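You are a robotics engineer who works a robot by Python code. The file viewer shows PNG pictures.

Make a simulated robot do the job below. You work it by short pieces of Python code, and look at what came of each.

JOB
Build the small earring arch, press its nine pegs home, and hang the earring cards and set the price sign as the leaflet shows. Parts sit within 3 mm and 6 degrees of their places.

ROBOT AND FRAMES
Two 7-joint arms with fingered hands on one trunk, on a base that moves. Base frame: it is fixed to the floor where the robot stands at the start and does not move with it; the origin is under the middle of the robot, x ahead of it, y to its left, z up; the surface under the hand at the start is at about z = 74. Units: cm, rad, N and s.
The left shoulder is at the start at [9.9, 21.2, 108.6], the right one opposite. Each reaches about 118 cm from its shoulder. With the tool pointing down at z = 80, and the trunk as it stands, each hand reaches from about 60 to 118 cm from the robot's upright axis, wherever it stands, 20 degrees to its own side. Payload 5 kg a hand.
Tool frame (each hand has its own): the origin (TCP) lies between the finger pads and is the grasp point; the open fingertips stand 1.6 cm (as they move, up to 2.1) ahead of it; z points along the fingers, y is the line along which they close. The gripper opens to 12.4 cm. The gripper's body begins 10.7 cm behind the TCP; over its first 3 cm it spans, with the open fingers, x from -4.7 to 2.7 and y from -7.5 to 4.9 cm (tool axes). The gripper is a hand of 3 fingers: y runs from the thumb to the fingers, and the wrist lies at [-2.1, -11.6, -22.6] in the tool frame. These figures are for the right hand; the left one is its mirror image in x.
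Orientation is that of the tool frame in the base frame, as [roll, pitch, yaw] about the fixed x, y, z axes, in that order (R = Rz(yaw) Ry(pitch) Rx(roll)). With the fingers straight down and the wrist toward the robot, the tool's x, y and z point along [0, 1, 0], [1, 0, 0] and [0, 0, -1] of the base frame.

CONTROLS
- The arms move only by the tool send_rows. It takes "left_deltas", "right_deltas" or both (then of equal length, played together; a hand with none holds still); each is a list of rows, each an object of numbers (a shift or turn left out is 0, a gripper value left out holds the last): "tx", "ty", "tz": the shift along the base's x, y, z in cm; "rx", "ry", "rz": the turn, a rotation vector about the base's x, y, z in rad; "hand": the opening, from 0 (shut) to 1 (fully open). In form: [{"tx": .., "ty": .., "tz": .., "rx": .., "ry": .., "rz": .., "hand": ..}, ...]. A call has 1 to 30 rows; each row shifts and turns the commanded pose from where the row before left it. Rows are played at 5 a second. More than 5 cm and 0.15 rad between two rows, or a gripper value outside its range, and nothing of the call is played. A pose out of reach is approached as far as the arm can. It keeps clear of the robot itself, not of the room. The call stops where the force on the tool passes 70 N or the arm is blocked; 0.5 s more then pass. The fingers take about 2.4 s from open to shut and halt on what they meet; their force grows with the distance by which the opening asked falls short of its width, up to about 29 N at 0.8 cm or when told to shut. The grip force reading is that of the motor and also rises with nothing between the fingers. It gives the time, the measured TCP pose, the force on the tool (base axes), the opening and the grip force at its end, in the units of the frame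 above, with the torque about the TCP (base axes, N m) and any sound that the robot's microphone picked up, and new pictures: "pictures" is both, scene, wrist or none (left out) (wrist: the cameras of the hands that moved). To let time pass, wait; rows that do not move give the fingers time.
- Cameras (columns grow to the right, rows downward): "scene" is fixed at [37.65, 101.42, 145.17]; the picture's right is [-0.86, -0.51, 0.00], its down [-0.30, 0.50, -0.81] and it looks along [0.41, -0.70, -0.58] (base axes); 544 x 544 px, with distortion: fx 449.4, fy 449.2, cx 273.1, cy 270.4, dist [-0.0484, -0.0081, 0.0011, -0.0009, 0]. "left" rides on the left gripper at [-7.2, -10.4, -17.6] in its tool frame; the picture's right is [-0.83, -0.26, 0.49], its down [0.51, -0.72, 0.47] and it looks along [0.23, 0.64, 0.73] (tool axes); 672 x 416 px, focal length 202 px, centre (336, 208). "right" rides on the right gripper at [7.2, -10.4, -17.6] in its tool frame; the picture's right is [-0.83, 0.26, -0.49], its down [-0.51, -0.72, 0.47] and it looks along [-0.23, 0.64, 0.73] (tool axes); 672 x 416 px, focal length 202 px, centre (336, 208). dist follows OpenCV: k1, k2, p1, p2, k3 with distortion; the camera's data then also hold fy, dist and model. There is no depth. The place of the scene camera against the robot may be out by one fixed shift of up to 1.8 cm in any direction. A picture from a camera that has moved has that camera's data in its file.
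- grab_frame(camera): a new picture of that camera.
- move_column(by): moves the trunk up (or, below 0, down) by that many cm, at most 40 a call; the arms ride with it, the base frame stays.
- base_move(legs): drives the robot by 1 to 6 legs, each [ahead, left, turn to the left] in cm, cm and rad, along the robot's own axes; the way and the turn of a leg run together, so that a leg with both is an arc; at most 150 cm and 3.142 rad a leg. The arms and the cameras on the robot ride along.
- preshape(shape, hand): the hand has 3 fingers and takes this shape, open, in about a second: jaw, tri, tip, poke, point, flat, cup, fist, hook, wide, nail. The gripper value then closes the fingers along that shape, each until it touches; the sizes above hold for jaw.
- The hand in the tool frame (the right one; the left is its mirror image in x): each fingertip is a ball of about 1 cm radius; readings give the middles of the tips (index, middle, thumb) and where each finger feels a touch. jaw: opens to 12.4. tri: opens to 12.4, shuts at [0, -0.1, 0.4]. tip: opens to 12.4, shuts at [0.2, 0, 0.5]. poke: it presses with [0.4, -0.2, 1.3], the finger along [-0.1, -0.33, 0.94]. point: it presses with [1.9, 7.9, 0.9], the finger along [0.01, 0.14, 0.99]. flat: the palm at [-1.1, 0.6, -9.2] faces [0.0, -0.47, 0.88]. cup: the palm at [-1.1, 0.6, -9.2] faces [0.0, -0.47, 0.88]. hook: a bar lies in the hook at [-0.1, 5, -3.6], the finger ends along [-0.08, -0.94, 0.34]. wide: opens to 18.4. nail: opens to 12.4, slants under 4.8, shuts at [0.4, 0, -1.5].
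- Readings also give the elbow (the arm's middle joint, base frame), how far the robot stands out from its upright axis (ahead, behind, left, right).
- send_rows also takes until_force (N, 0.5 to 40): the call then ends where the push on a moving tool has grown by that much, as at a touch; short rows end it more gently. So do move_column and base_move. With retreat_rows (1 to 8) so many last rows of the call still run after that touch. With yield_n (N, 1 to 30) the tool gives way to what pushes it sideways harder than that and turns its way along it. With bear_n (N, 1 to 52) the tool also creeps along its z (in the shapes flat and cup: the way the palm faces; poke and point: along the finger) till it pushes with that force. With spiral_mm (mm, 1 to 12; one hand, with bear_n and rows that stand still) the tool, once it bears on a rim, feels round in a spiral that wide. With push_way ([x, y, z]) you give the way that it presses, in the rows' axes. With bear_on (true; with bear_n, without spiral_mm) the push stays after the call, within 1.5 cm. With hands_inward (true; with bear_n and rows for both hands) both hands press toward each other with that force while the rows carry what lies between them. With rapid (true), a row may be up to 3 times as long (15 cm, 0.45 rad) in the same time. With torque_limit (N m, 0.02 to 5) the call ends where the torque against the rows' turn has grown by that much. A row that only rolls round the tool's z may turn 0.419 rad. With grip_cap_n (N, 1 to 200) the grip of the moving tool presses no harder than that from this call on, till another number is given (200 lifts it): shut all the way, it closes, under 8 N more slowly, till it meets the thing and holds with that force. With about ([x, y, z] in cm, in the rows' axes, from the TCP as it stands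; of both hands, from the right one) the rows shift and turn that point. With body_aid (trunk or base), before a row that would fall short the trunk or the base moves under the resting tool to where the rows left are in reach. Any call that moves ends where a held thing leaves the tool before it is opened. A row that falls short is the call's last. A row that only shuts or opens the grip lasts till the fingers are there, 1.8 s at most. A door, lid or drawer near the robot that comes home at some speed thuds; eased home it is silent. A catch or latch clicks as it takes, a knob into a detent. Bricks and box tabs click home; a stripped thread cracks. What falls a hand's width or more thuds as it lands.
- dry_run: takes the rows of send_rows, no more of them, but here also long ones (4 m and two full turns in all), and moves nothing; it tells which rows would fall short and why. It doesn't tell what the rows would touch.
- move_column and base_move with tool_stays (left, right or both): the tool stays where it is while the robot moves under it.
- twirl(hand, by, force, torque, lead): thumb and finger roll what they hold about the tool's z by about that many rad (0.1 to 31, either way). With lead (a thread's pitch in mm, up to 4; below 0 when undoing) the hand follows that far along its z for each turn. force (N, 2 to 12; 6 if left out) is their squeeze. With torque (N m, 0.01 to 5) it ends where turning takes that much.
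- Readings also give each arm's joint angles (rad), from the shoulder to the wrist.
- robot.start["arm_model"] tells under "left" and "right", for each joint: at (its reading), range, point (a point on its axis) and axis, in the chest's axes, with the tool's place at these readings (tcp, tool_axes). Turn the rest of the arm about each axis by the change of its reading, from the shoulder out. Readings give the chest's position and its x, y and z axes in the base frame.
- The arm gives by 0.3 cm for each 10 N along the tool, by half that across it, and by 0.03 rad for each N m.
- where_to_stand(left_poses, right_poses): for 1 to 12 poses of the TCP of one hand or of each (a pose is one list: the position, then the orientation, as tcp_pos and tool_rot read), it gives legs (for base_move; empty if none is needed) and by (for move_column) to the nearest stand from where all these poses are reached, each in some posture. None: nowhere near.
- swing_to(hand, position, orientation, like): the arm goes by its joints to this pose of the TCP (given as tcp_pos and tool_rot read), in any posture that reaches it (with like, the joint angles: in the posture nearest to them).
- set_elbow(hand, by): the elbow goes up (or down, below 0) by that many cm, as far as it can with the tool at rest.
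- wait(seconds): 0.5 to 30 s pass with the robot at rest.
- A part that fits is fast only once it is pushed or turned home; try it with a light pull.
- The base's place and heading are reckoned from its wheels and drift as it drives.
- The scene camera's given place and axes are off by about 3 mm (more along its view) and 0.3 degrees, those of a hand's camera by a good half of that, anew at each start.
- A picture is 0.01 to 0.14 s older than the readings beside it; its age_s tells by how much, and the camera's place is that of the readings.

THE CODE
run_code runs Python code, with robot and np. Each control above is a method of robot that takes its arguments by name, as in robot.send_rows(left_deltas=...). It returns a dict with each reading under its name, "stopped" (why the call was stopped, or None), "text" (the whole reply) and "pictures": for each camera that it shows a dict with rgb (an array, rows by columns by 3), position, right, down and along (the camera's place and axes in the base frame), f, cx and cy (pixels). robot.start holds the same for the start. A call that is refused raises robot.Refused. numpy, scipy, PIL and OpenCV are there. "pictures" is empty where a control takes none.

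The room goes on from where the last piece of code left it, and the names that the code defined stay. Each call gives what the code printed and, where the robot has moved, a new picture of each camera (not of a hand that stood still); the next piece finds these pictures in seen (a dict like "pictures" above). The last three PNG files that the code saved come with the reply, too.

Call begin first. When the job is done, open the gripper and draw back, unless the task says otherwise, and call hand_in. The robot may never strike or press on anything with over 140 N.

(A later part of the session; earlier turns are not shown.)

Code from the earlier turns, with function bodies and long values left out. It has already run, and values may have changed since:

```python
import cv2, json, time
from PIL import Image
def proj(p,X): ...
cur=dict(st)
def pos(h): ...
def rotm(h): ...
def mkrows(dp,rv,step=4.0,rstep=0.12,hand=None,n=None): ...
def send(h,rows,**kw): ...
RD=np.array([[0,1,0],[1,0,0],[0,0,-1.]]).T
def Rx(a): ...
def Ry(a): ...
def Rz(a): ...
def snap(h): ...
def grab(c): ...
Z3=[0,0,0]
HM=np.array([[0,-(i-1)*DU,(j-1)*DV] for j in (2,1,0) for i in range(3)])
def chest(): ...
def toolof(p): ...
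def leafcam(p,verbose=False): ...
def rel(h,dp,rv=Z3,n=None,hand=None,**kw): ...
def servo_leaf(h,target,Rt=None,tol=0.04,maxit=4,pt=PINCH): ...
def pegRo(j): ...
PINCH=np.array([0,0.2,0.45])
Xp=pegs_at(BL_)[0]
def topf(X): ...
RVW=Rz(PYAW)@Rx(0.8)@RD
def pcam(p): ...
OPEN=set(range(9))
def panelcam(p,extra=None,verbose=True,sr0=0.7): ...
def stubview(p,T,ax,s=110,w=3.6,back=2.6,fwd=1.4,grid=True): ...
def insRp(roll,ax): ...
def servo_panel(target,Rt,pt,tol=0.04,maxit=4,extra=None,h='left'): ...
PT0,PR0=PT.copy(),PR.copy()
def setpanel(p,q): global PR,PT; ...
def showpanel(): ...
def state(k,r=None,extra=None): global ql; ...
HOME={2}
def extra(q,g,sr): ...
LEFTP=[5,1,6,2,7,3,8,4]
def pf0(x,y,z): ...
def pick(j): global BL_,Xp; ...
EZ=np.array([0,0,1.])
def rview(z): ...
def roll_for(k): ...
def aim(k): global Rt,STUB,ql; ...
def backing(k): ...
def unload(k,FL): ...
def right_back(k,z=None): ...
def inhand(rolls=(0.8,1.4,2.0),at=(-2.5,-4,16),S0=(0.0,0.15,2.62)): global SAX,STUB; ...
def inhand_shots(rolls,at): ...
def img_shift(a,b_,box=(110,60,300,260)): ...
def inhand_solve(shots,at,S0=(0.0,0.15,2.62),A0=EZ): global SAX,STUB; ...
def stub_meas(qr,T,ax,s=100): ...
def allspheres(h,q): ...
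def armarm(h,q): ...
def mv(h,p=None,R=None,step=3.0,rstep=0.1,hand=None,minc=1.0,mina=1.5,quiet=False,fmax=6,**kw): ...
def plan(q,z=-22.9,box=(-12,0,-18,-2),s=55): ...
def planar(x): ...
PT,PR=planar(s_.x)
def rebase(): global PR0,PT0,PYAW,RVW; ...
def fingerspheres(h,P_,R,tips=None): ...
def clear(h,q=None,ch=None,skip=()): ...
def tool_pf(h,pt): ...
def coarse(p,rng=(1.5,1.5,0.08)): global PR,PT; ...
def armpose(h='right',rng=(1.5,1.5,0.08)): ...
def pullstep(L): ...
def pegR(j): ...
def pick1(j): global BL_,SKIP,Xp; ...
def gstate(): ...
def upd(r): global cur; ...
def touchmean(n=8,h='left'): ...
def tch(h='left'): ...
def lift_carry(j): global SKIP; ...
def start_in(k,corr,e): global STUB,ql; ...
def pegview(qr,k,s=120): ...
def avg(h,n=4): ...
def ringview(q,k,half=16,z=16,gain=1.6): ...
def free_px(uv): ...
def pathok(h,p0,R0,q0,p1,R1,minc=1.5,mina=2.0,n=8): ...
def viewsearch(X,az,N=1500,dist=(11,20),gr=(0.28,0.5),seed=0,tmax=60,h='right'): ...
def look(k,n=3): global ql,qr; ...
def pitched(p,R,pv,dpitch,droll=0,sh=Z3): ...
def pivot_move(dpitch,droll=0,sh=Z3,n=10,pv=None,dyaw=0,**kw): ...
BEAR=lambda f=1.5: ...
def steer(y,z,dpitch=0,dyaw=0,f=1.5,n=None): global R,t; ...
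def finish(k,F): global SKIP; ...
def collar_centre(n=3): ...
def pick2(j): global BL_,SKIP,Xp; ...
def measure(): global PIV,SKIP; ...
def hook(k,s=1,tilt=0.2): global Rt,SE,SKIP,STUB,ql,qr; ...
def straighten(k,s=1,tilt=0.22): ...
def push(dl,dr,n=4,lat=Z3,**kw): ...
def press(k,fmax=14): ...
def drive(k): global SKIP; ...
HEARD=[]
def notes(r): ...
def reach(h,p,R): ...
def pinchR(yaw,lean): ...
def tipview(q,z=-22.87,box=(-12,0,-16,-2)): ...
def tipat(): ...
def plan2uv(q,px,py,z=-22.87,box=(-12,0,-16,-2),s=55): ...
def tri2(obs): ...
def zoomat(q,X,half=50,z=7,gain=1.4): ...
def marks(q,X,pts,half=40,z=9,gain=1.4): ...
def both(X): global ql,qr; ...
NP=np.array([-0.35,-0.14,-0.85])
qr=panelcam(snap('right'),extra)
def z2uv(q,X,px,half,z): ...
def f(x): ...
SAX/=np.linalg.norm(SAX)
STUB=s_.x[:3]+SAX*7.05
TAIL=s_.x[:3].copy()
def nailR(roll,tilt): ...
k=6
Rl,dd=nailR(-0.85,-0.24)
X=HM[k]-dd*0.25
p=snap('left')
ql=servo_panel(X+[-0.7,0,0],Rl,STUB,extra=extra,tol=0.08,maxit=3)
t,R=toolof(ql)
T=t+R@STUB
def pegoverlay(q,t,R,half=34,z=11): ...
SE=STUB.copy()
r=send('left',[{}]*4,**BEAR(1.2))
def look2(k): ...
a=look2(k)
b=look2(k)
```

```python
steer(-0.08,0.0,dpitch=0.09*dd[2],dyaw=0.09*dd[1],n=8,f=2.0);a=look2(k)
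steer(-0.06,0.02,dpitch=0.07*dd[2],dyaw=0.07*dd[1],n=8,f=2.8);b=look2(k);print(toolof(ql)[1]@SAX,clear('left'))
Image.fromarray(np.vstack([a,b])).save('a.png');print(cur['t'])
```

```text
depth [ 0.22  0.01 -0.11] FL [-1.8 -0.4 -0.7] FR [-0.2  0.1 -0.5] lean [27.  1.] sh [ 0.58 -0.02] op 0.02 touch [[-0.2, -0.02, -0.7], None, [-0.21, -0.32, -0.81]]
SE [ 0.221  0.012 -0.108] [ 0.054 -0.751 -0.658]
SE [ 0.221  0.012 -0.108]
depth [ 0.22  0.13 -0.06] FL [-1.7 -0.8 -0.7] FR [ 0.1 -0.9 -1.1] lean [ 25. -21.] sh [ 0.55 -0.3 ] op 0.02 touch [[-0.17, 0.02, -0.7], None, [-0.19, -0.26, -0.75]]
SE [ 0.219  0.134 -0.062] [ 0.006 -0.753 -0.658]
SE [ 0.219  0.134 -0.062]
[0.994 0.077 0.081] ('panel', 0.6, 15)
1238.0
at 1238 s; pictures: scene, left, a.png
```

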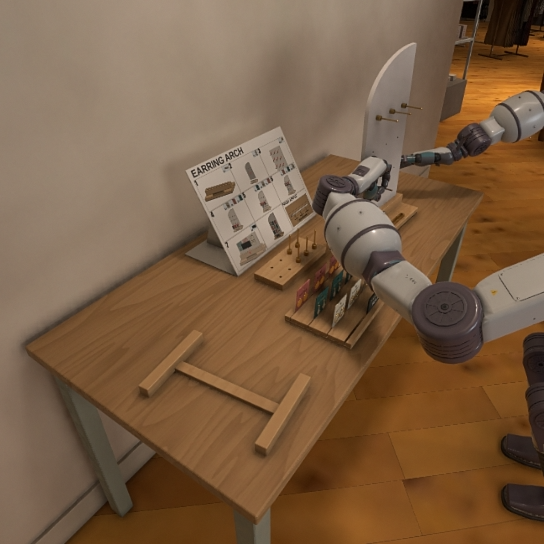

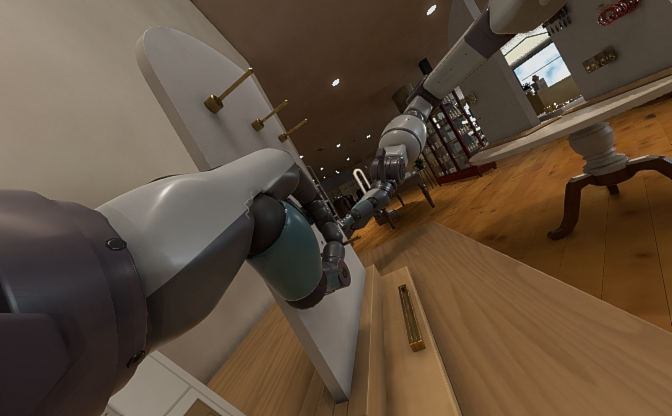

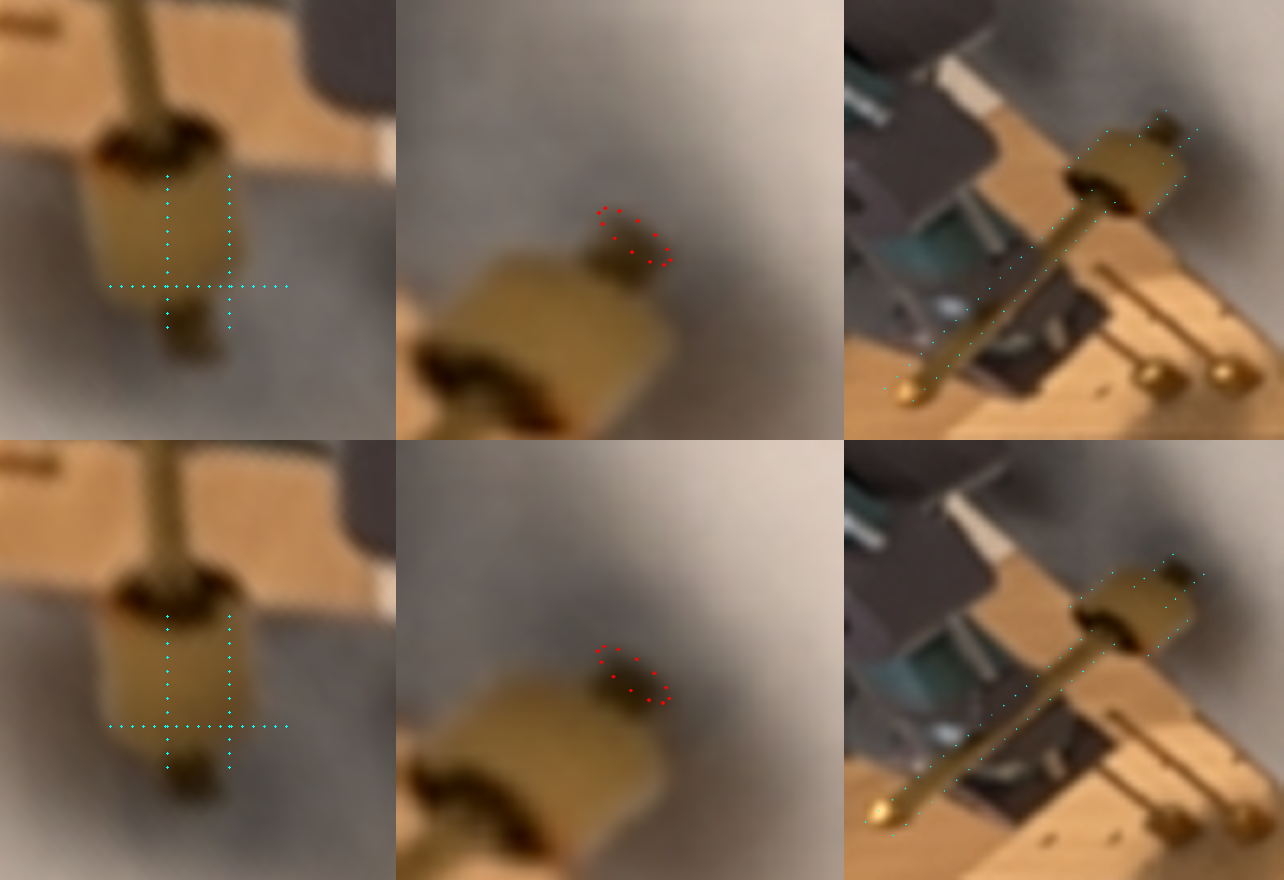

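```python
def panelR():
    global qr
    p=snap('right');qr=panelcam(p,extra,verbose=False);setpanel(p,qr);showpanel();return qr
def sideimg(k,back=3.2,fwd=0.6,s=110):
    qq=dict(qr);qq['rgb']=np.clip(qr['rgb']*1.7,0,255).astype(np.uint8);return stubview(qq,HM[k].astype(float),np.array([1.,0,0]),s=s,w=3,back=back,fwd=fwd)[0]
panelR();ims=[sideimg(k)]
for f_ in (3.5,4.5,5.5):
    r=send('left',[{}]*6,**BEAR(f_));notes(r);panelR();ims.append(sideimg(k))
    print(f_,np.array(cur['left_wrist_force'])@PR,tch(),topf(pos('left')+rotm('left')@SE)-HM[k],cur['left_fingertips'],cur['left_grip_force'])
    if np.abs((np.array(cur['left_wrist_force'])@PR)[1:]).max()>2.5: break
Image.fromarray(np.hstack(ims)).save('a.png');print(cur['t'])
```

```text
panel lean/yaw [ 2.9 26.7  0.6] shift [0.538 0.034 0.151]
panel lean/yaw [ 1.7 28.1  0.8] shift [0.555 0.05  0.141]
3.5 [-3.524 -0.757 -0.098] [[-0.18, 0.01, -0.72], None, [-0.16, -0.28, -0.84]] [ 0.332 -0.094  0.096] [[-0.55, 0.73, -1.5], [1.31, -0.32, -7.12], [-0.32, -0.98, -1.63]] 12.0
panel lean/yaw [ 1.  28.9  1.2] shift [0.568 0.045 0.142]
4.5 [-4.216 -0.157 -0.422] [[-0.19, 0.02, -0.7], None, [-0.25, -0.3, -0.83]] [ 0.389 -0.144  0.091] [[-0.55, 0.73, -1.5], [1.31, -0.32, -7.12], [-0.32, -0.98, -1.63]] 12.4
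panel lean/yaw [ 1.9 29.4  2.2] shift [0.572 0.055 0.144]
5.5 [-6.352 -0.691 -0.686] [[-0.14, -0.02, -0.68], None, [-0.24, -0.26, -0.82]] [ 0.43  -0.178  0.103] [[-0.55, 0.73, -1.5], [1.31, -0.32, -7.12], [-0.32, -0.98, -1.63]] 11.5
1244.3
at 1244 s; pictures: scene, a.png
```

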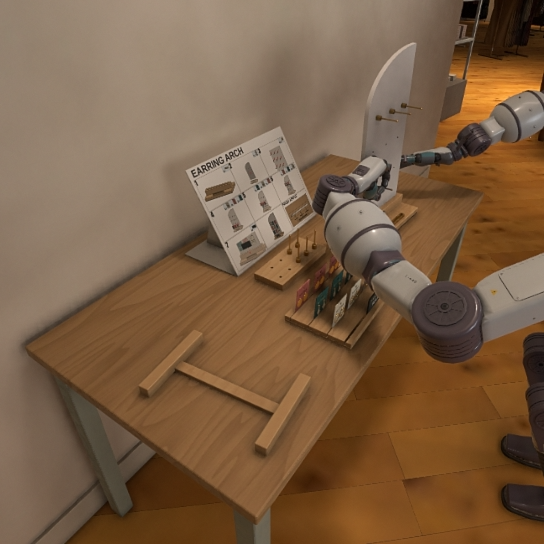

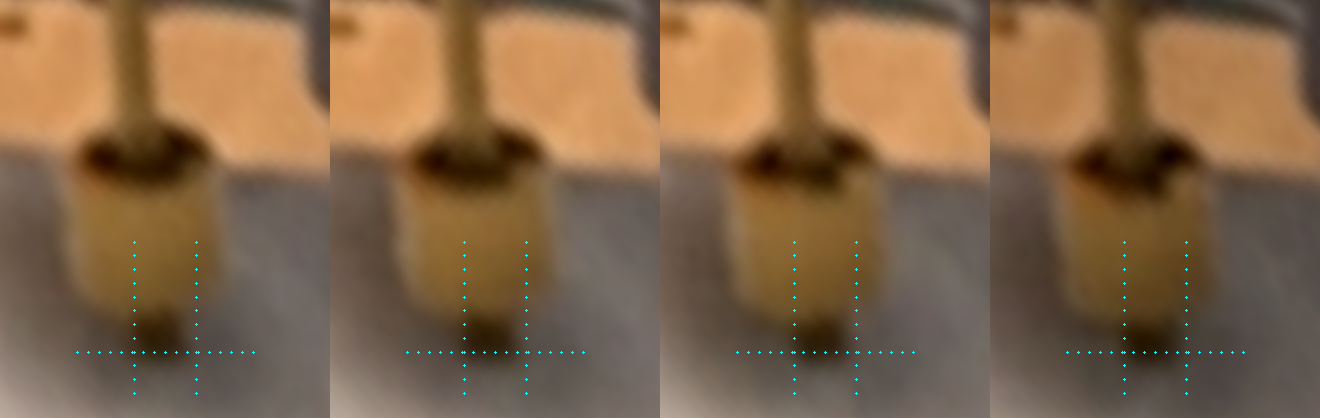

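```python
r=send('left',mkrows(PR@np.array([0,0.2,0.2]),Z3,n=6)+[{},{}],**BEAR(6));notes(r);panelR();ims=[sideimg(k)]
def st(): print(np.array(cur['left_wrist_force'])@PR,tch(),topf(pos('left')+rotm('left')@SE)-HM[k],cur['left_grip_force'])
st()
for i in range(4):
    r=rel('left',PR@np.array([-0.22,0,0]),n=4);panelR();ims.append(sideimg(k));st()
Image.fromarray(np.hstack(ims)).save('a.png');print(cur['t'])
```

```text
panel lean/yaw [ 1.5 29.4  1.7] shift [0.576 0.05  0.147]
[-5.065 -0.492 -0.749] [[-0.14, -0.04, -0.76], None, [-0.14, -0.28, -0.77]] [ 0.458 -0.035  0.281] 12.2
panel lean/yaw [ 1.3 27.6  1.6] shift [0.529 0.053 0.14 ]
[-0.915 -1.355  0.477] [[-0.17, 0.01, -0.77], None, [-0.26, -0.27, -0.8]] [0.45  0.106 0.126] 5.0
panel lean/yaw [ 0.8 17.1  1.6] shift [0.293 0.042 0.129]
[-0.291 -0.047 -0.305] [[-0.24, 0.01, -0.73], None, [-0.14, -0.37, -0.83]] [0.425 0.113 0.325] 5.4
panel lean/yaw [-0.   1.5  2.2] shift [-0.075  0.072  0.117]
[ 0.875  0.237 -0.699] [[-0.24, -0.06, -0.72], None, [-0.1, -0.27, -0.87]] [0.436 0.066 0.248] 5.9
panel lean/yaw [ 1.2 -0.9  1.4] shift [-0.118  0.062  0.124]
[-0.09  -0.724 -1.099] [[-0.16, 0.07, -0.71], None, [-0.11, -0.27, -0.85]] [0.208 0.122 0.23 ] 5.1
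1252.6
at 1253 s; pictures: scene, left, a.png
```

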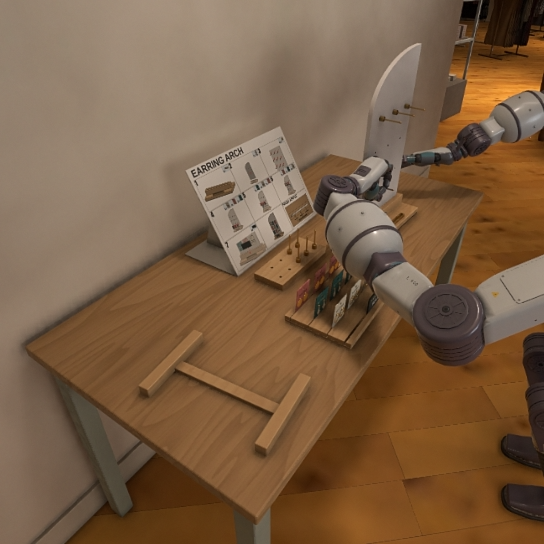

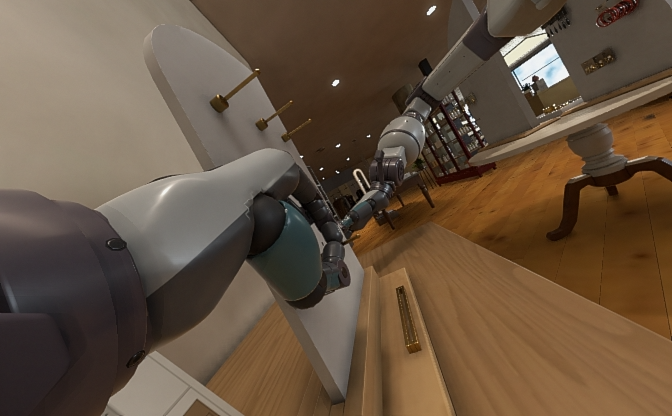

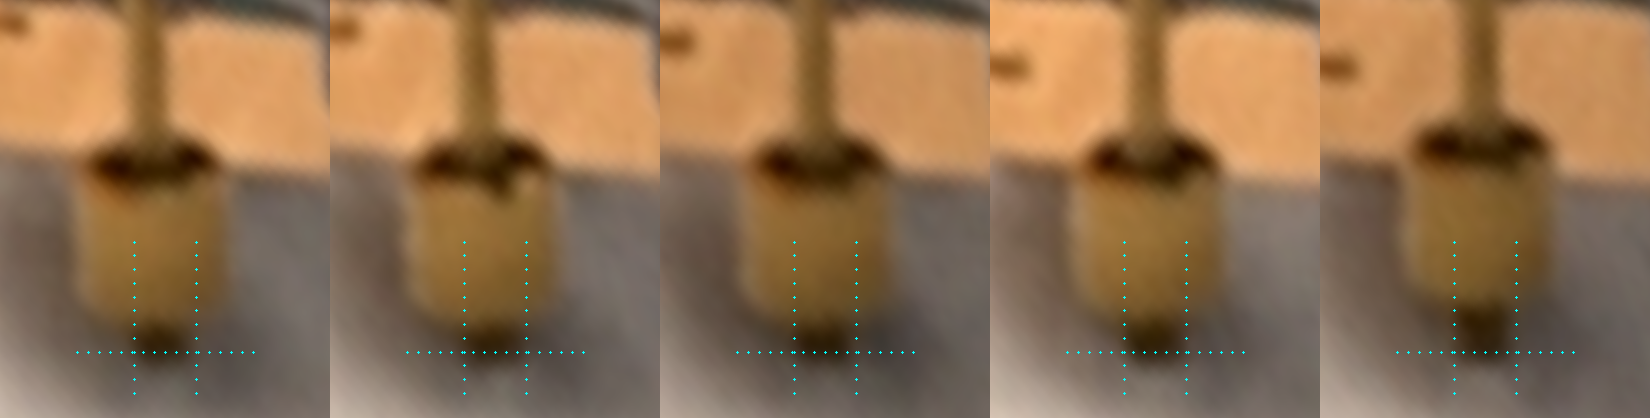

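```python
r=send('left',mkrows(PR@np.array([0.5,0,0]),Z3,n=6));r=send('left',[{}]*8,**BEAR(4));notes(r);panelR();st()
Image.fromarray(sideimg(k)).save('a.png')
_state=state
def state(k,r=None,extra=None):
    r2=upd(robot.wait(seconds=0.5));d=topf(pos('left')+rotm('left')@SE)-HM[k]
    FL=np.array(cur['left_wrist_force'])@PR;FR=np.array(cur['right_wrist_force'])@PR
    print('kin',d.round(2),'FL',FL.round(1),'FR',FR.round(1),'g',cur['left_grip_force'],'touch',tch(),'R',topf(pos('right')).round(2))
    for rr in (r,r2):
        if rr: notes(rr)
    return d,FL,FR,np.array([0.1,0,0])
SKIP=set();mv('right',pf0(3,-22,-15),RVW,quiet=True)
SKIP={'panel'}
d,FL,FR,sh=backing(k)
```

```text
panel lean/yaw [ 1.8 25.2  2.8] shift [0.503 0.058 0.14 ]
[-0.194 -0.542 -1.004] [[-0.44, -0.07, -0.67], None, [-0.27, -0.35, -0.77]] [0.619 0.137 0.141] 7.0
right at [ 68.47 -27.3   94.64] clr ('panel', 3.3, 15) aa 4.5 el [43.51, -64.58, 94.1] mj 0.35
STOP stopped in row 19 (right hand): the force on the tool changed by as much as was asked; the commanded pose now lies on the row's line, as far along as the tool got
touch R [None, [-1.51, 12.78, -1.6], None]
kin [0.54 0.1  0.15] FL [-2.5  0.4  0.5] FR [ 2.3 -0.1  0.4] g 5.4 touch [[-0.14, -0.01, -0.72], None, [-0.17, -0.27, -0.78]] R [-4.21 -2.45 -5.19]
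at 1272 s; pictures: scene, right, left, a.png
```

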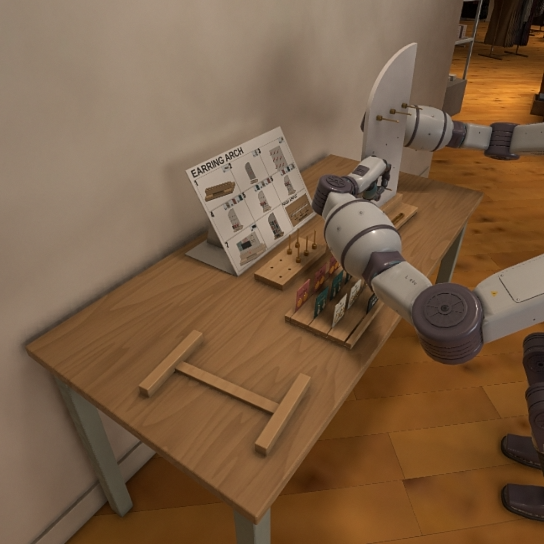

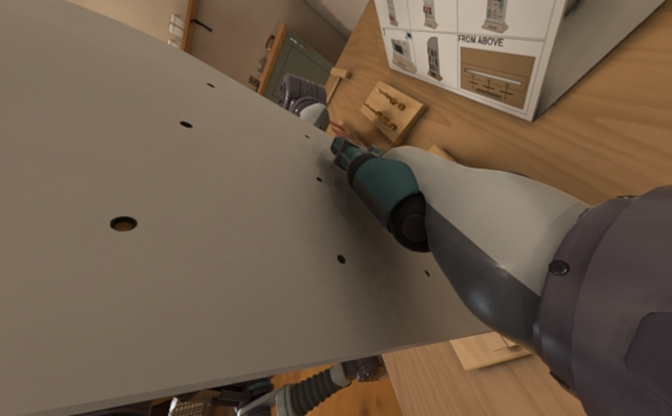

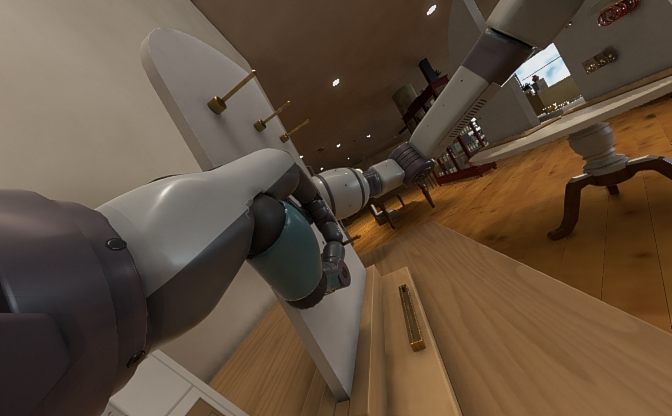

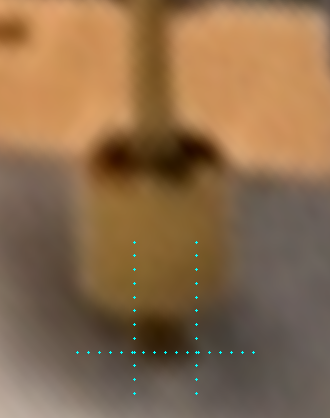

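```python
HEARD.clear();sn=False
for i in range(10):
    bal=np.clip((FL[0]+FR[0])*0.03,-0.08,0.08)
    r=push(0.15+bal,0.2-bal,lat=np.array([0,*np.clip(FL[1:]*0.02,-0.04,0.04)]));d,FL,FR,sh=state(k,r)
    sn=any('snap' in x for x in HEARD)
    if sn or FL[0]<-13.5 or abs(FL[0]+FR[0])>4.5 or np.abs(FL[1:]).max()>3: break
print(sn,cur['t'])
```

```text
kin [0.46 0.05 0.24] FL [-3.5 -0.5  0.8] FR [ 3.4 -0.7  0.2] g 12.2 touch [[-0.09, 0.04, -0.71], None, [-0.18, -0.32, -0.87]] R [-4.44 -2.57 -5.28]
kin [0.6  0.03 0.24] FL [-6.7 -0.6 -0.4] FR [ 5.3 -0.4 -1.3] g 12.0 touch [[-0.21, 0.03, -0.67], None, [-0.2, -0.29, -0.88]] R [-4.57 -2.5  -5.37]
kin [ 0.65 -0.01  0.22] FL [-8.9 -0.9 -0.4] FR [8.8 0.2 0.9] g 11.8 touch [[-0.23, 0.03, -0.67], None, [-0.3, -0.21, -0.82]] R [-4.61 -2.57 -5.42]
kin [ 0.77 -0.01  0.26] FL [-12.8   1.   -0.2] FR [10.2  1.5 -0.9] g 11.8 touch [[-0.23, 0.05, -0.71], None, [-0.33, -0.29, -0.87]] R [-4.78 -2.4  -5.43]
kin [0.79 0.04 0.28] FL [-14.6  -0.2  -0.1] FR [12.6  1.5 -0.4] g 12.3 touch [[-0.17, -0.03, -0.66], None, [-0.32, -0.24, -0.82]] R [-4.94 -2.53 -5.43]
False 1281.1
at 1281 s; pictures: scene, right, left
```

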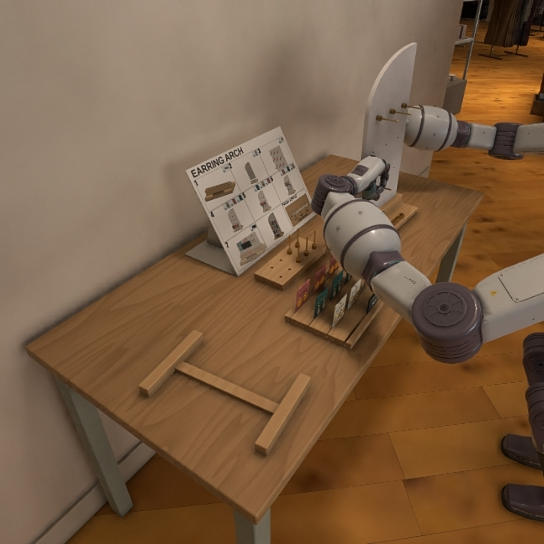

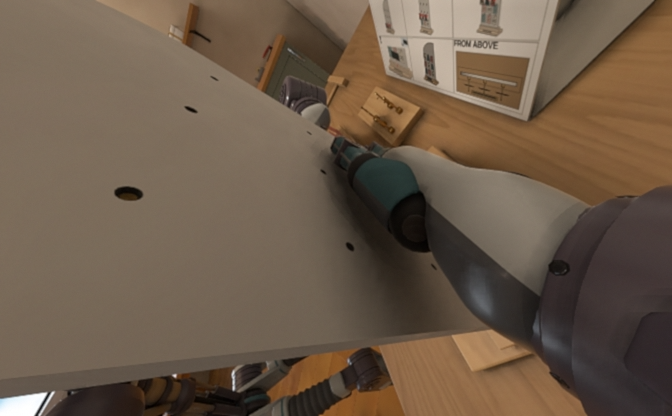

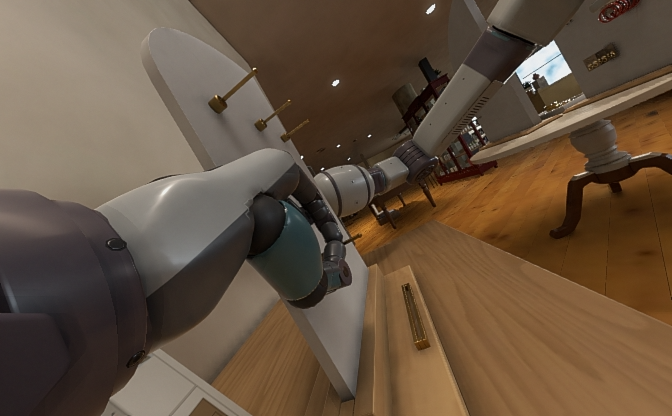

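```python
r=upd(robot.wait(seconds=1));Rl_=rotm('left');Ft=np.array(r['left_mean force'])@Rl_;Mt=np.array(r['left_moment'])@Rl_*100
print(Ft,Mt,'line of action (y,z) at x=3',(3*Ft[1]-Mt[2])/Ft[0],(Mt[1]+3*Ft[2])/Ft[0]);notes(r);print(cur['left_fingertips'])
p=grab('left');s_=grab('scene')
Image.fromarray(np.clip(np.hstack([cv2.resize(p['rgb'][170:310,270:410],None,fx=5,fy=5,interpolation=cv2.INTER_CUBIC),cv2.resize(s_['rgb'][140:210,340:410],None,fx=10,fy=10,interpolation=cv2.INTER_CUBIC)])*1.5,0,255).astype(np.uint8)).save('a.png')
```

```text
[-14.761  -0.277   0.058] [-1.188 39.571  5.808] line of action (y,z) at x=3 0.4497394660039563 -2.692564967749044
[[-0.61, 0.73, -1.36], [1.2, -0.32, -7.08], [-0.42, -0.98, -1.57]]
at 1282 s; pictures: scene, right, a.png
```

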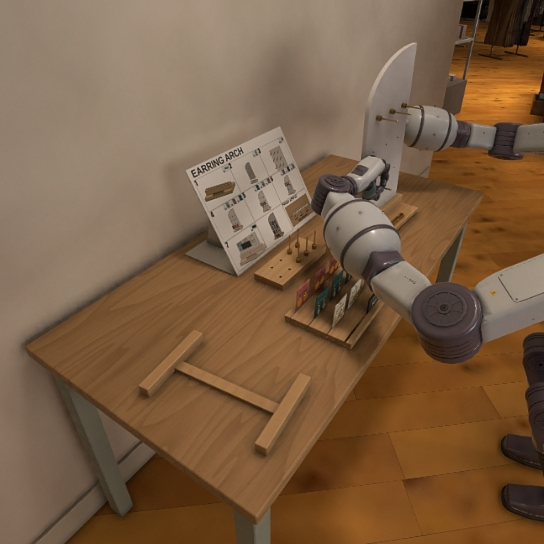

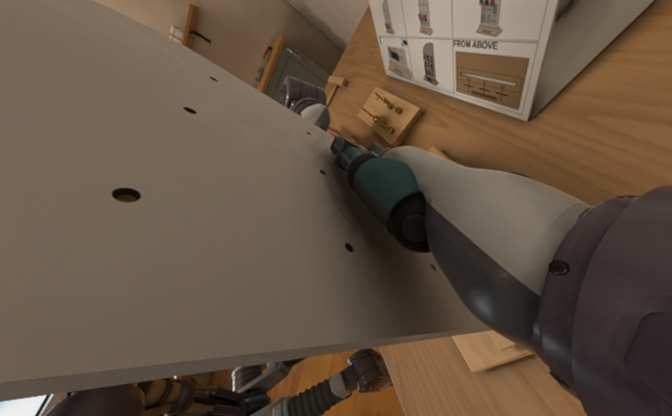

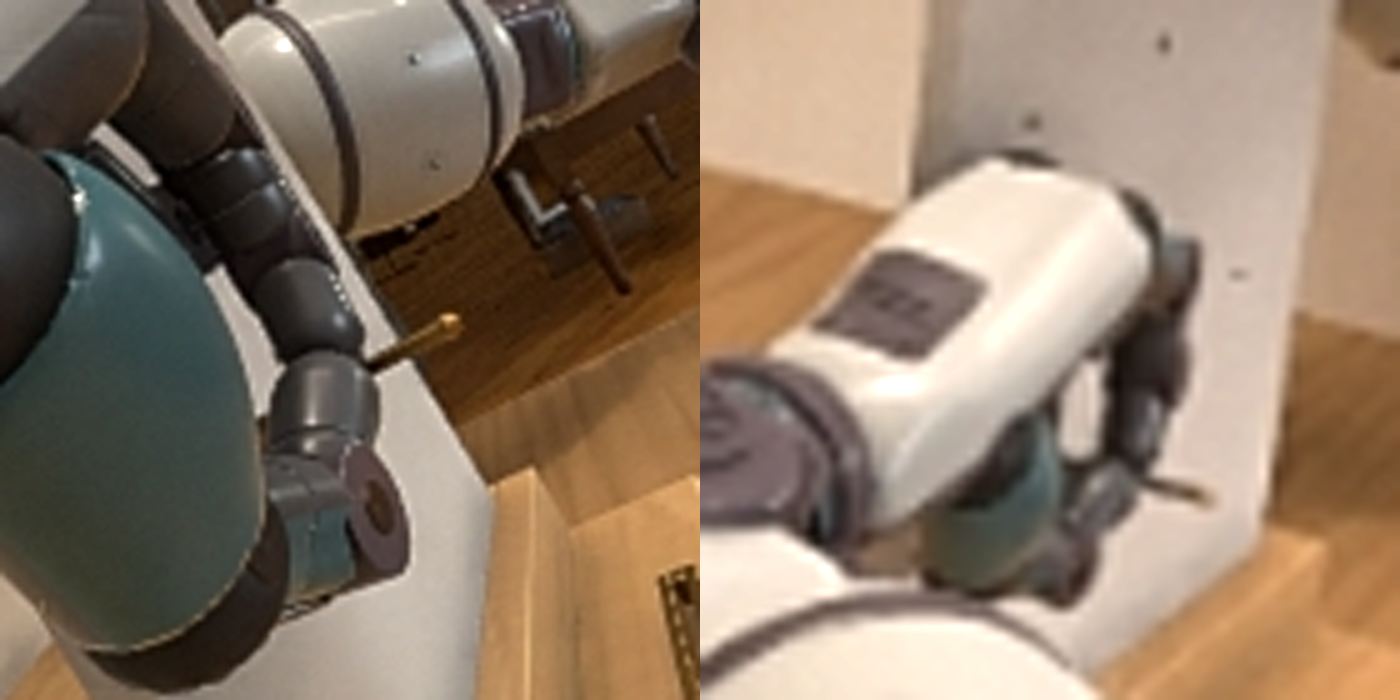

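```python
def loa():
    r=upd(robot.wait(seconds=1));notes(r);Rl_=rotm('left');Ft=np.array(r['left_mean force'])@Rl_;Mt=np.array(r['left_moment'])@Rl_*100
    print('F',Ft.round(1),'loa',round((3*Ft[1]-Mt[2])/Ft[0],2),round((Mt[1]+3*Ft[2])/Ft[0],2))
r=pivot_move(-0.05*dd[2],0,Z3,n=8,pv=NP,dyaw=-0.05*dd[1]);d,FL,FR,sh=state(k,r);loa()
sn=any('snap' in x for x in HEARD)
for i in range(3):
    if sn or FL[0]<-15: break
    bal=np.clip((FL[0]+FR[0])*0.03,-0.08,0.08)
    r=push(0.12+bal,0.15-bal);d,FL,FR,sh=state(k,r);loa();sn=any('snap' in x for x in HEARD)
print(sn,cur['t'])
```

```text
kin [0.73 0.2  0.33] FL [-12.2  -1.5  -1. ] FR [13.9  1.   0. ] g 12.1 touch [[-0.25, -0.04, -0.78], None, [-0.35, -0.32, -0.78]] R [-4.93 -2.41 -5.42]
F [-12.2  -0.5   1.1] loa 0.11 -0.56
kin [0.82 0.03 0.22] FL [-14.7  -1.1  -2.3] FR [14.2  0.6 -0.2] g 11.7 touch [[-0.17, 0.03, -0.61], None, [-0.24, -0.27, -0.76]] R [-4.95 -2.41 -5.4 ]
F [-14.9  -1.1   0.7] loa 0.17 -0.72
kin [0.83 0.02 0.22] FL [-16.5  -0.4  -1.3] FR [16.2  1.6 -0.8] g 11.4 touch [[-0.19, 0.03, -0.68], None, [-0.24, -0.36, -0.79]] R [-4.91 -2.39 -5.3 ]
F [-16.4  -1.1   0.7] loa -0.03 -0.57
False 1291.2
at 1291 s; pictures: scene
```

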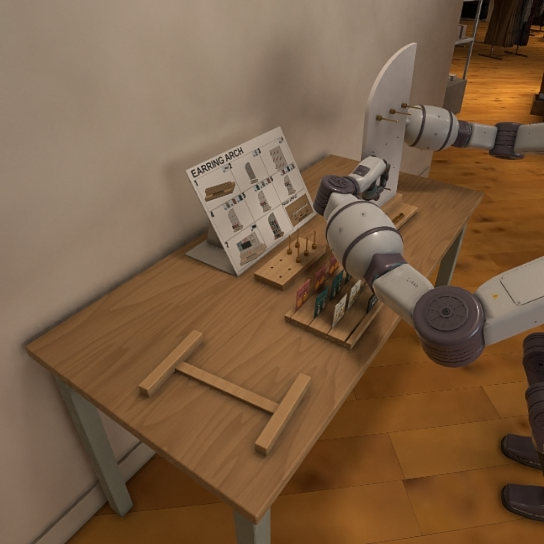

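```python
PTs,PRs=PT.copy(),PR.copy()
p=snap('left');notes(cur)
def extraL(q,g,sr):
    fs=extra(q,g,sr);return [f for f,u in zip(fs,extra.used) if not str(u).startswith('R')]
ql=panelcam(p,extraL);print(extra.used);t,R=toolof(ql);print('SE',t+R@SE-HM[k],'NP',t+R@NP-HM[k],'tail',t+R@TAIL-HM[k])
pr_=grab('right');q=pcam(pr_);print(q['position'])
ob=[]
for j in range(9):
    X=HM[j]+[1.2,0,0];uv=proj(q,X)[0];print(j,uv.round(1),end='; ')
Image.fromarray(np.hstack([pegoverlay(ql,t,R,half=50,z=8),cv2.resize(pr_['rgb'][60:300,100:460],None,fx=10/3,fy=10/3,interpolation=cv2.INTER_CUBIC)])).save('a.png')
```

```text
left holes [] res 0.15 [-0.03  0.07  0.03] [-0.2 -3.   2.2]
[0, 1, 'L13', 'R13']
SE [0.868 0.13  0.351] NP [-3.389 -0.306 -0.041] tail [-6.11  -0.502 -0.432]
[  7.294 -14.194   7.875]
0 [214.5  77. ]; 1 [192.4 106.9]; 2 [132.6 187.8]; 3 [309.3 132.1]; 4 [324.2 170.2]; 5 [353.  243.7]; 6 [367.9 166.1]; 7 [393.5 203.4]; 8 [435.5 264.6];
at 1292 s; pictures: scene, right, a.png
```

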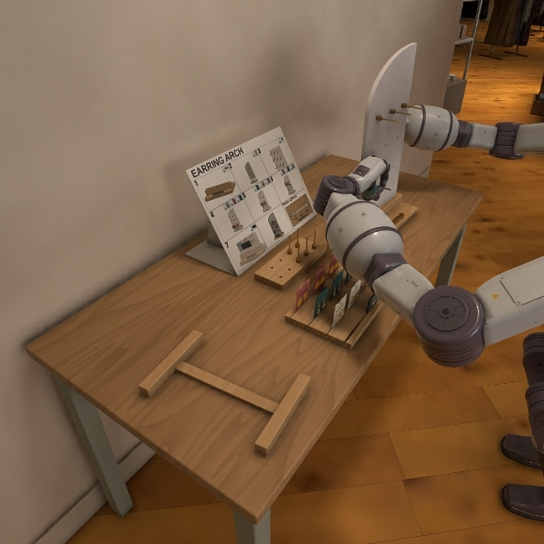

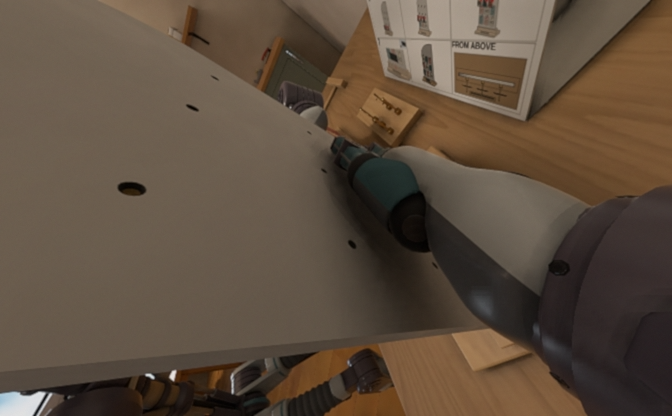

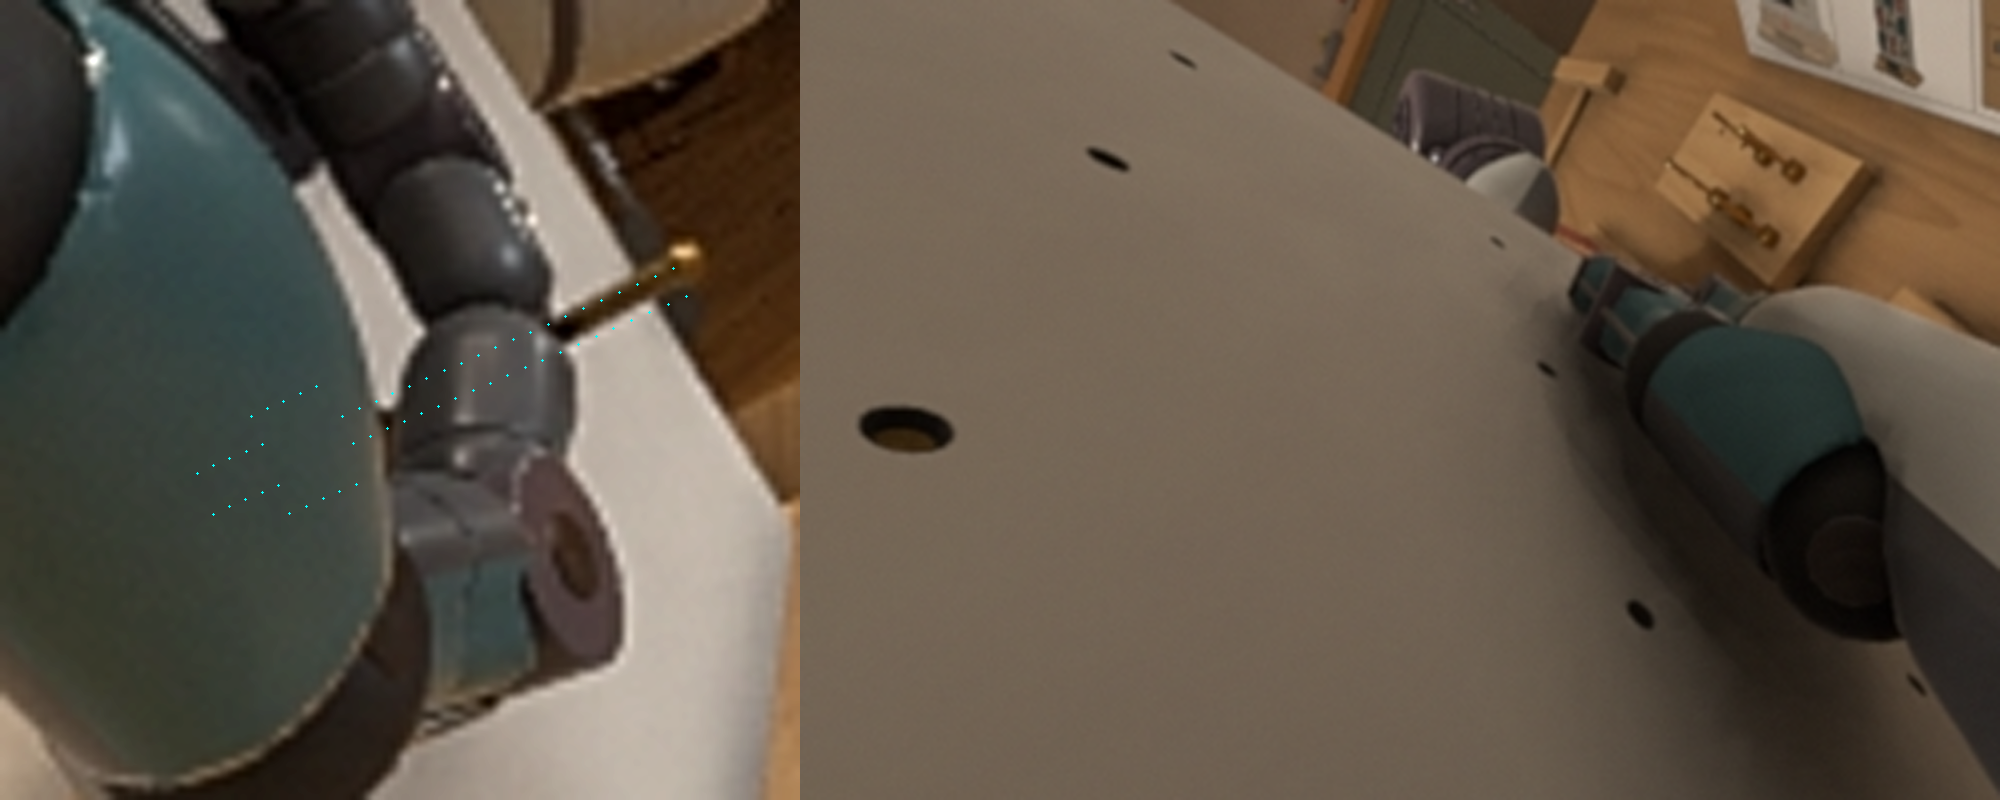

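```python
r=push(-0.25,-0.4,n=5);d,FL,FR,sh=state(k,r)
r=push(0,0,n=8,lat=np.array([0,0.33,0.12]));d,FL,FR,sh=state(k,r);loa();print('NP',topf(pos('left')+rotm('left')@NP)-HM[k])
sn=any('snap' in x for x in HEARD)
for i in range(4):
    if sn or FL[0]<-15: break
    bal=np.clip((FL[0]+FR[0])*0.03,-0.08,0.08)
    r=push(0.14+bal,0.18-bal);d,FL,FR,sh=state(k,r);loa();sn=any('snap' in x for x in HEARD);print('NP',topf(pos('left')+rotm('left')@NP)-HM[k])
print(sn,cur['t'])
```

```text
kin [0.77 0.07 0.23] FL [-11.9   0.2  -1. ] FR [11.9  0.9 -0.1] g 11.6 touch [[-0.17, -0.06, -0.74], None, [-0.24, -0.29, -0.85]] R [-4.74 -2.37 -5.32]
kin [0.85 0.55 0.37] FL [-8.4 -2.8 -2.1] FR [ 9.8 -0.1 -0.1] g 12.2 touch [[-0.22, 0.07, -0.63], None, [-0.18, -0.26, -0.67]] R [-4.86 -2.52 -5.54]
  ! heard: snap
F [-9.2 -0.2  2.8] loa 0.6 -1.96
NP [-3.403  0.112 -0.006]
True 1297.3
at 1297 s; pictures: scene, right
```

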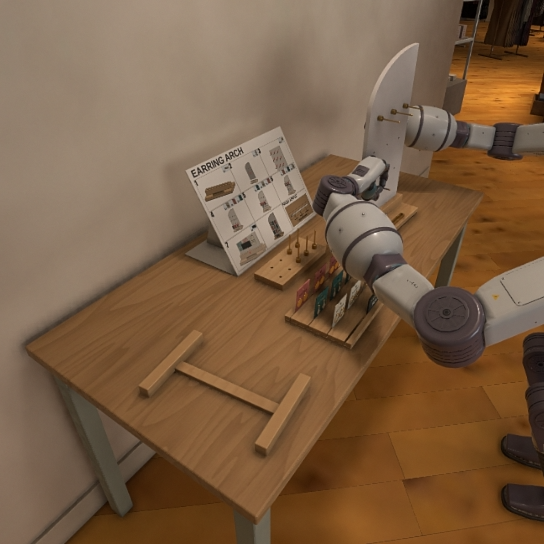

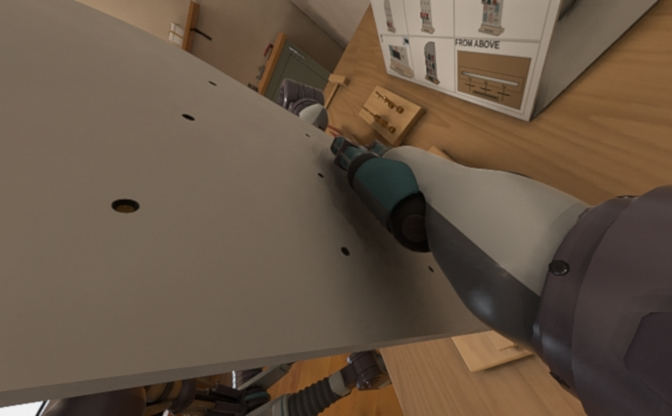

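```python
r=push(-0.4,-0.85,n=8,lat=np.array([0,-0.12,-0.08]));d,FL,FR,sh=state(k,r)
r=push(-0.05,-1.6,n=5);d,FL,FR,sh=state(k,r)
r=send('left',[dict(hand=0.14),{},{}]);notes(r)
r=rel('left',PR@(np.array([-1.0,0,0])-dd*2.5),n=8,until_force=3)
r=rel('left',PR@(np.array([-5,0,0])-dd*2),n=8,until_force=3)
state=_state
HOME.add(k);OPEN.discard(k);SKIP={'panel'}
right_back(k);SKIP=set()
q=armpose('right',(0.8,0.8,0.03))
def pegstrips(q,ks):
    qq=dict(q);qq['rgb']=np.clip(q['rgb']*1.5,0,255).astype(np.uint8)
    return np.hstack([stubview(qq,HM[j]+[0,0,0.],np.array([1.,0,0]),s=60,w=4,back=7,fwd=1)[0] for j in ks])
Image.fromarray(pegstrips(q,[6])).save('a.png');print(cur['t'])
```

```text
kin [0.76 0.5  0.27] FL [-1.3 -0.7 -0.6] FR [ 2.3  0.8 -0.4] g 11.8 touch [[-0.24, 0.02, -0.6], None, [-0.08, -0.24, -0.68]] R [-4.25 -2.55 -5.27]
kin [0.76 0.5  0.25] FL [ 1.2  0.1 -1.5] FR [ 0.1 -0.5  0.2] g 5.3 touch [[-0.24, 0.04, -0.66], None, [-0.12, -0.3, -0.66]] R [-2.84 -2.45 -5.1 ]
right holes [3, 4, 5, 7, 8] res 0.6 [0.003 0.001 0.003] [-0.1  0.1  0.1]
arch off home [-0.299 -0.448] yaw 0.013 ['L11', 'R10']
1316.1
at 1316 s; pictures: scene, right, left, a.png
```

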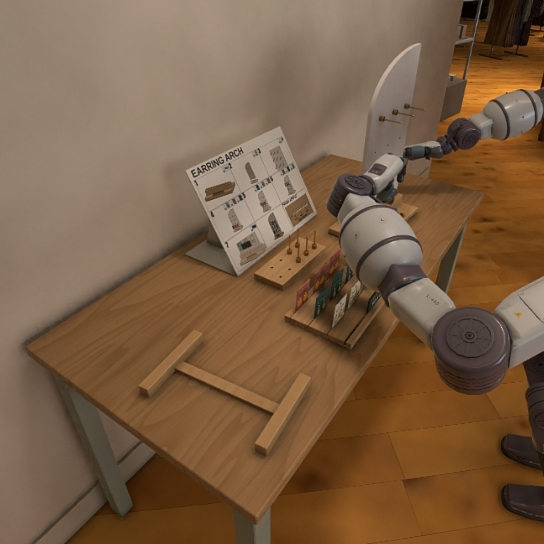

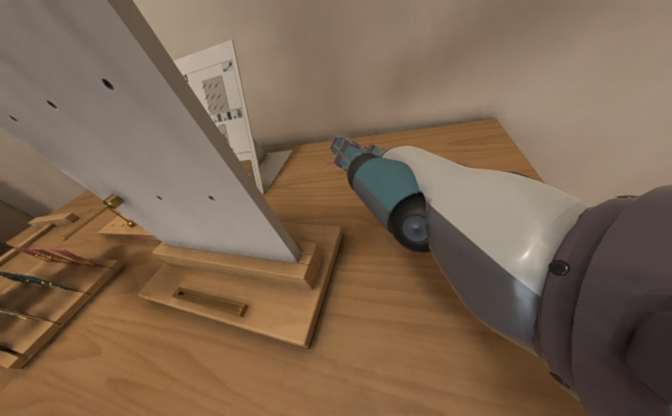

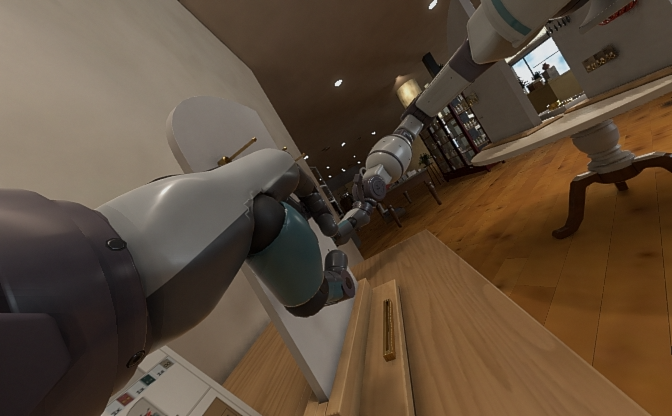

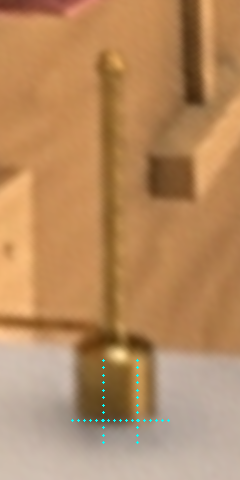

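```python
SKIP=set()
mv('left',pf0(-12,18,3),PR0@Rx(-0.2)@pinchR(-1.3,0.5))
mv('left',pf0(-10,24,8),PR0@insRp(1.0,EZ))
r=upd(robot.preshape(shape='tri',hand='left'));send('left',[dict(hand=0.17),{}])
mv('left',[76,16,100],Rz(-0.1)@Ry(-0.3)@RD)
print(LEFTP)
pick2(2)
```

```text
left at [ 62.46  -5.76 102.59] clr ('peg0', 7.2, 25) aa 35.9 el [32.65, 47.73, 114.24] mj 0.31
left at [ 65.42  -0.31 107.83] clr ('cards', 12.4, 13) aa 42.2 el [19.14, 46.96, 88.21] mj 0.13
left at [76.03 16.13 99.89] clr ('leaflet', 13.0, 27) aa 55.9 el [30.54, 45.52, 95.83] mj 0.48
[2, 7, 3, 8, 4]
block [-0.13   0.749 -0.01 ] n 18 med 0.11
servo err [-0.002  0.033  0.057] [1.702 5.652 0.616] 2
servo err [-0.024 -0.023  0.001] [-2.558 -5.477 -0.283] 1
STOP stopped in row 10 (left hand): the force on the tool changed by as much as was asked; the commanded pose now lies on the row's line, as far along as the tool got
peg base in tool [-0.024  0.202  1.768] [0.3, -0.2, 3.7] [None, None, [-0.31, -2.1, 1.59]]
collar [-0.082  0.285] touch z [0.637 0.61  0.633]
Traceback (most recent call last):
  File "code169", line 7, in <module>
    pick2(2)
    ~~~~~^^^
RuntimeError: shallow grip
at 1352 s; pictures: scene, left
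```

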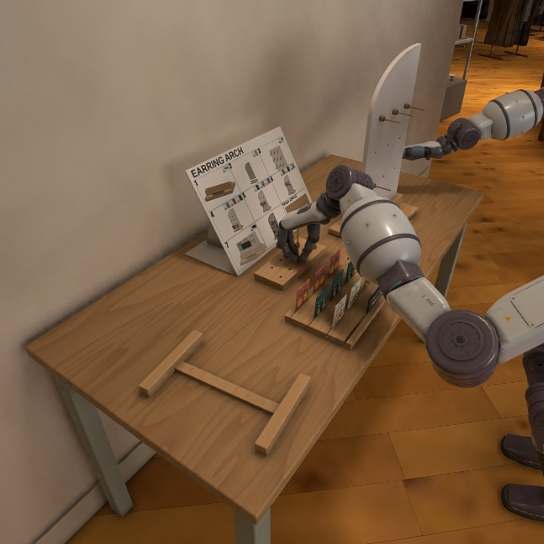

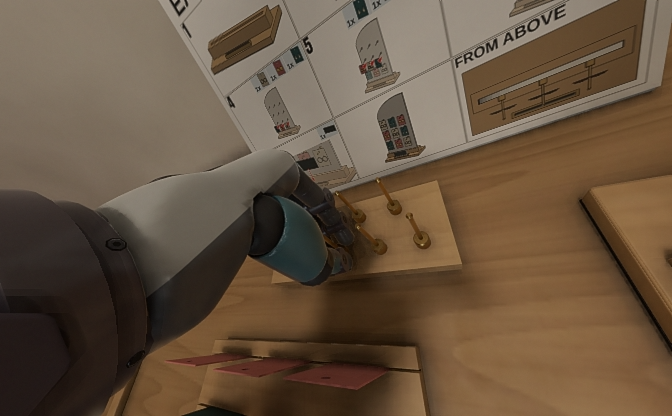

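```python
def regrip(j,f=6):
    r=send('left',mkrows([0,0,-0.45],Z3,n=3));r=send('left',[dict(hand=0.11),{},{}]);r=rel('left',[0,0,0.5],n=2)
    print(cur['left_elbow'])
    if cur['left_elbow'][2]<103:
        r=rel('left',[0,0,7],n=7);r=upd(robot.set_elbow(hand='left',by=110-cur['left_elbow'][2]));print(cur['left_elbow'])
        q=servo_leaf('left',Xp+[0,0,7.3],pegRo(j),pt=PINCH,tol=0.12,maxit=3);r=rel('left',[0,0,-5.2],n=12,until_force=2.5)
    q=servo_leaf('left',Xp+[0,0,1.8],pegRo(j),pt=PINCH,tol=0.06)
    r=send('left',mkrows([0,0,-1.0],Z3,n=12),until_force=2.5)
    r=send('left',[{}]*5,bear_n=f)
    q=leafcam(snap('left'));t,R=toolof(q);c=R.T@(Xp-t);print('peg base in tool',c,cur['left_wrist_force'],tch())
    r=send('left',[dict(hand=0.0),{},{},{},{}],grip_cap_n=5,bear_n=f-1.5)
    r=send('left',mkrows([0,0,0.6],Z3,n=4)+[{},{}]);c,z=collar_centre();print('collar',c,'touch z',z)
regrip(2)
```

```text
[37.58, 34.9, 88.29]
[40.61, 40.75, 110.0]
servo err [0.024 0.02  0.03 ] [1.727 5.106 0.749] 1
servo err [ 0.026 -0.022  0.006] [-1.899 -5.499  0.125] 1
STOP stopped in row 9 (left hand): the force on the tool changed by as much as was asked; the commanded pose now lies on the row's line, as far along as the tool got
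peg base in tool [-0.019  0.183  1.829] [-0.8, 0.9, 5.9] [None, None, [-0.38, -2.15, 1.66]]
collar [0.003 0.302] touch z [0.497 0.6   0.477]
at 1374 s; pictures: scene
```

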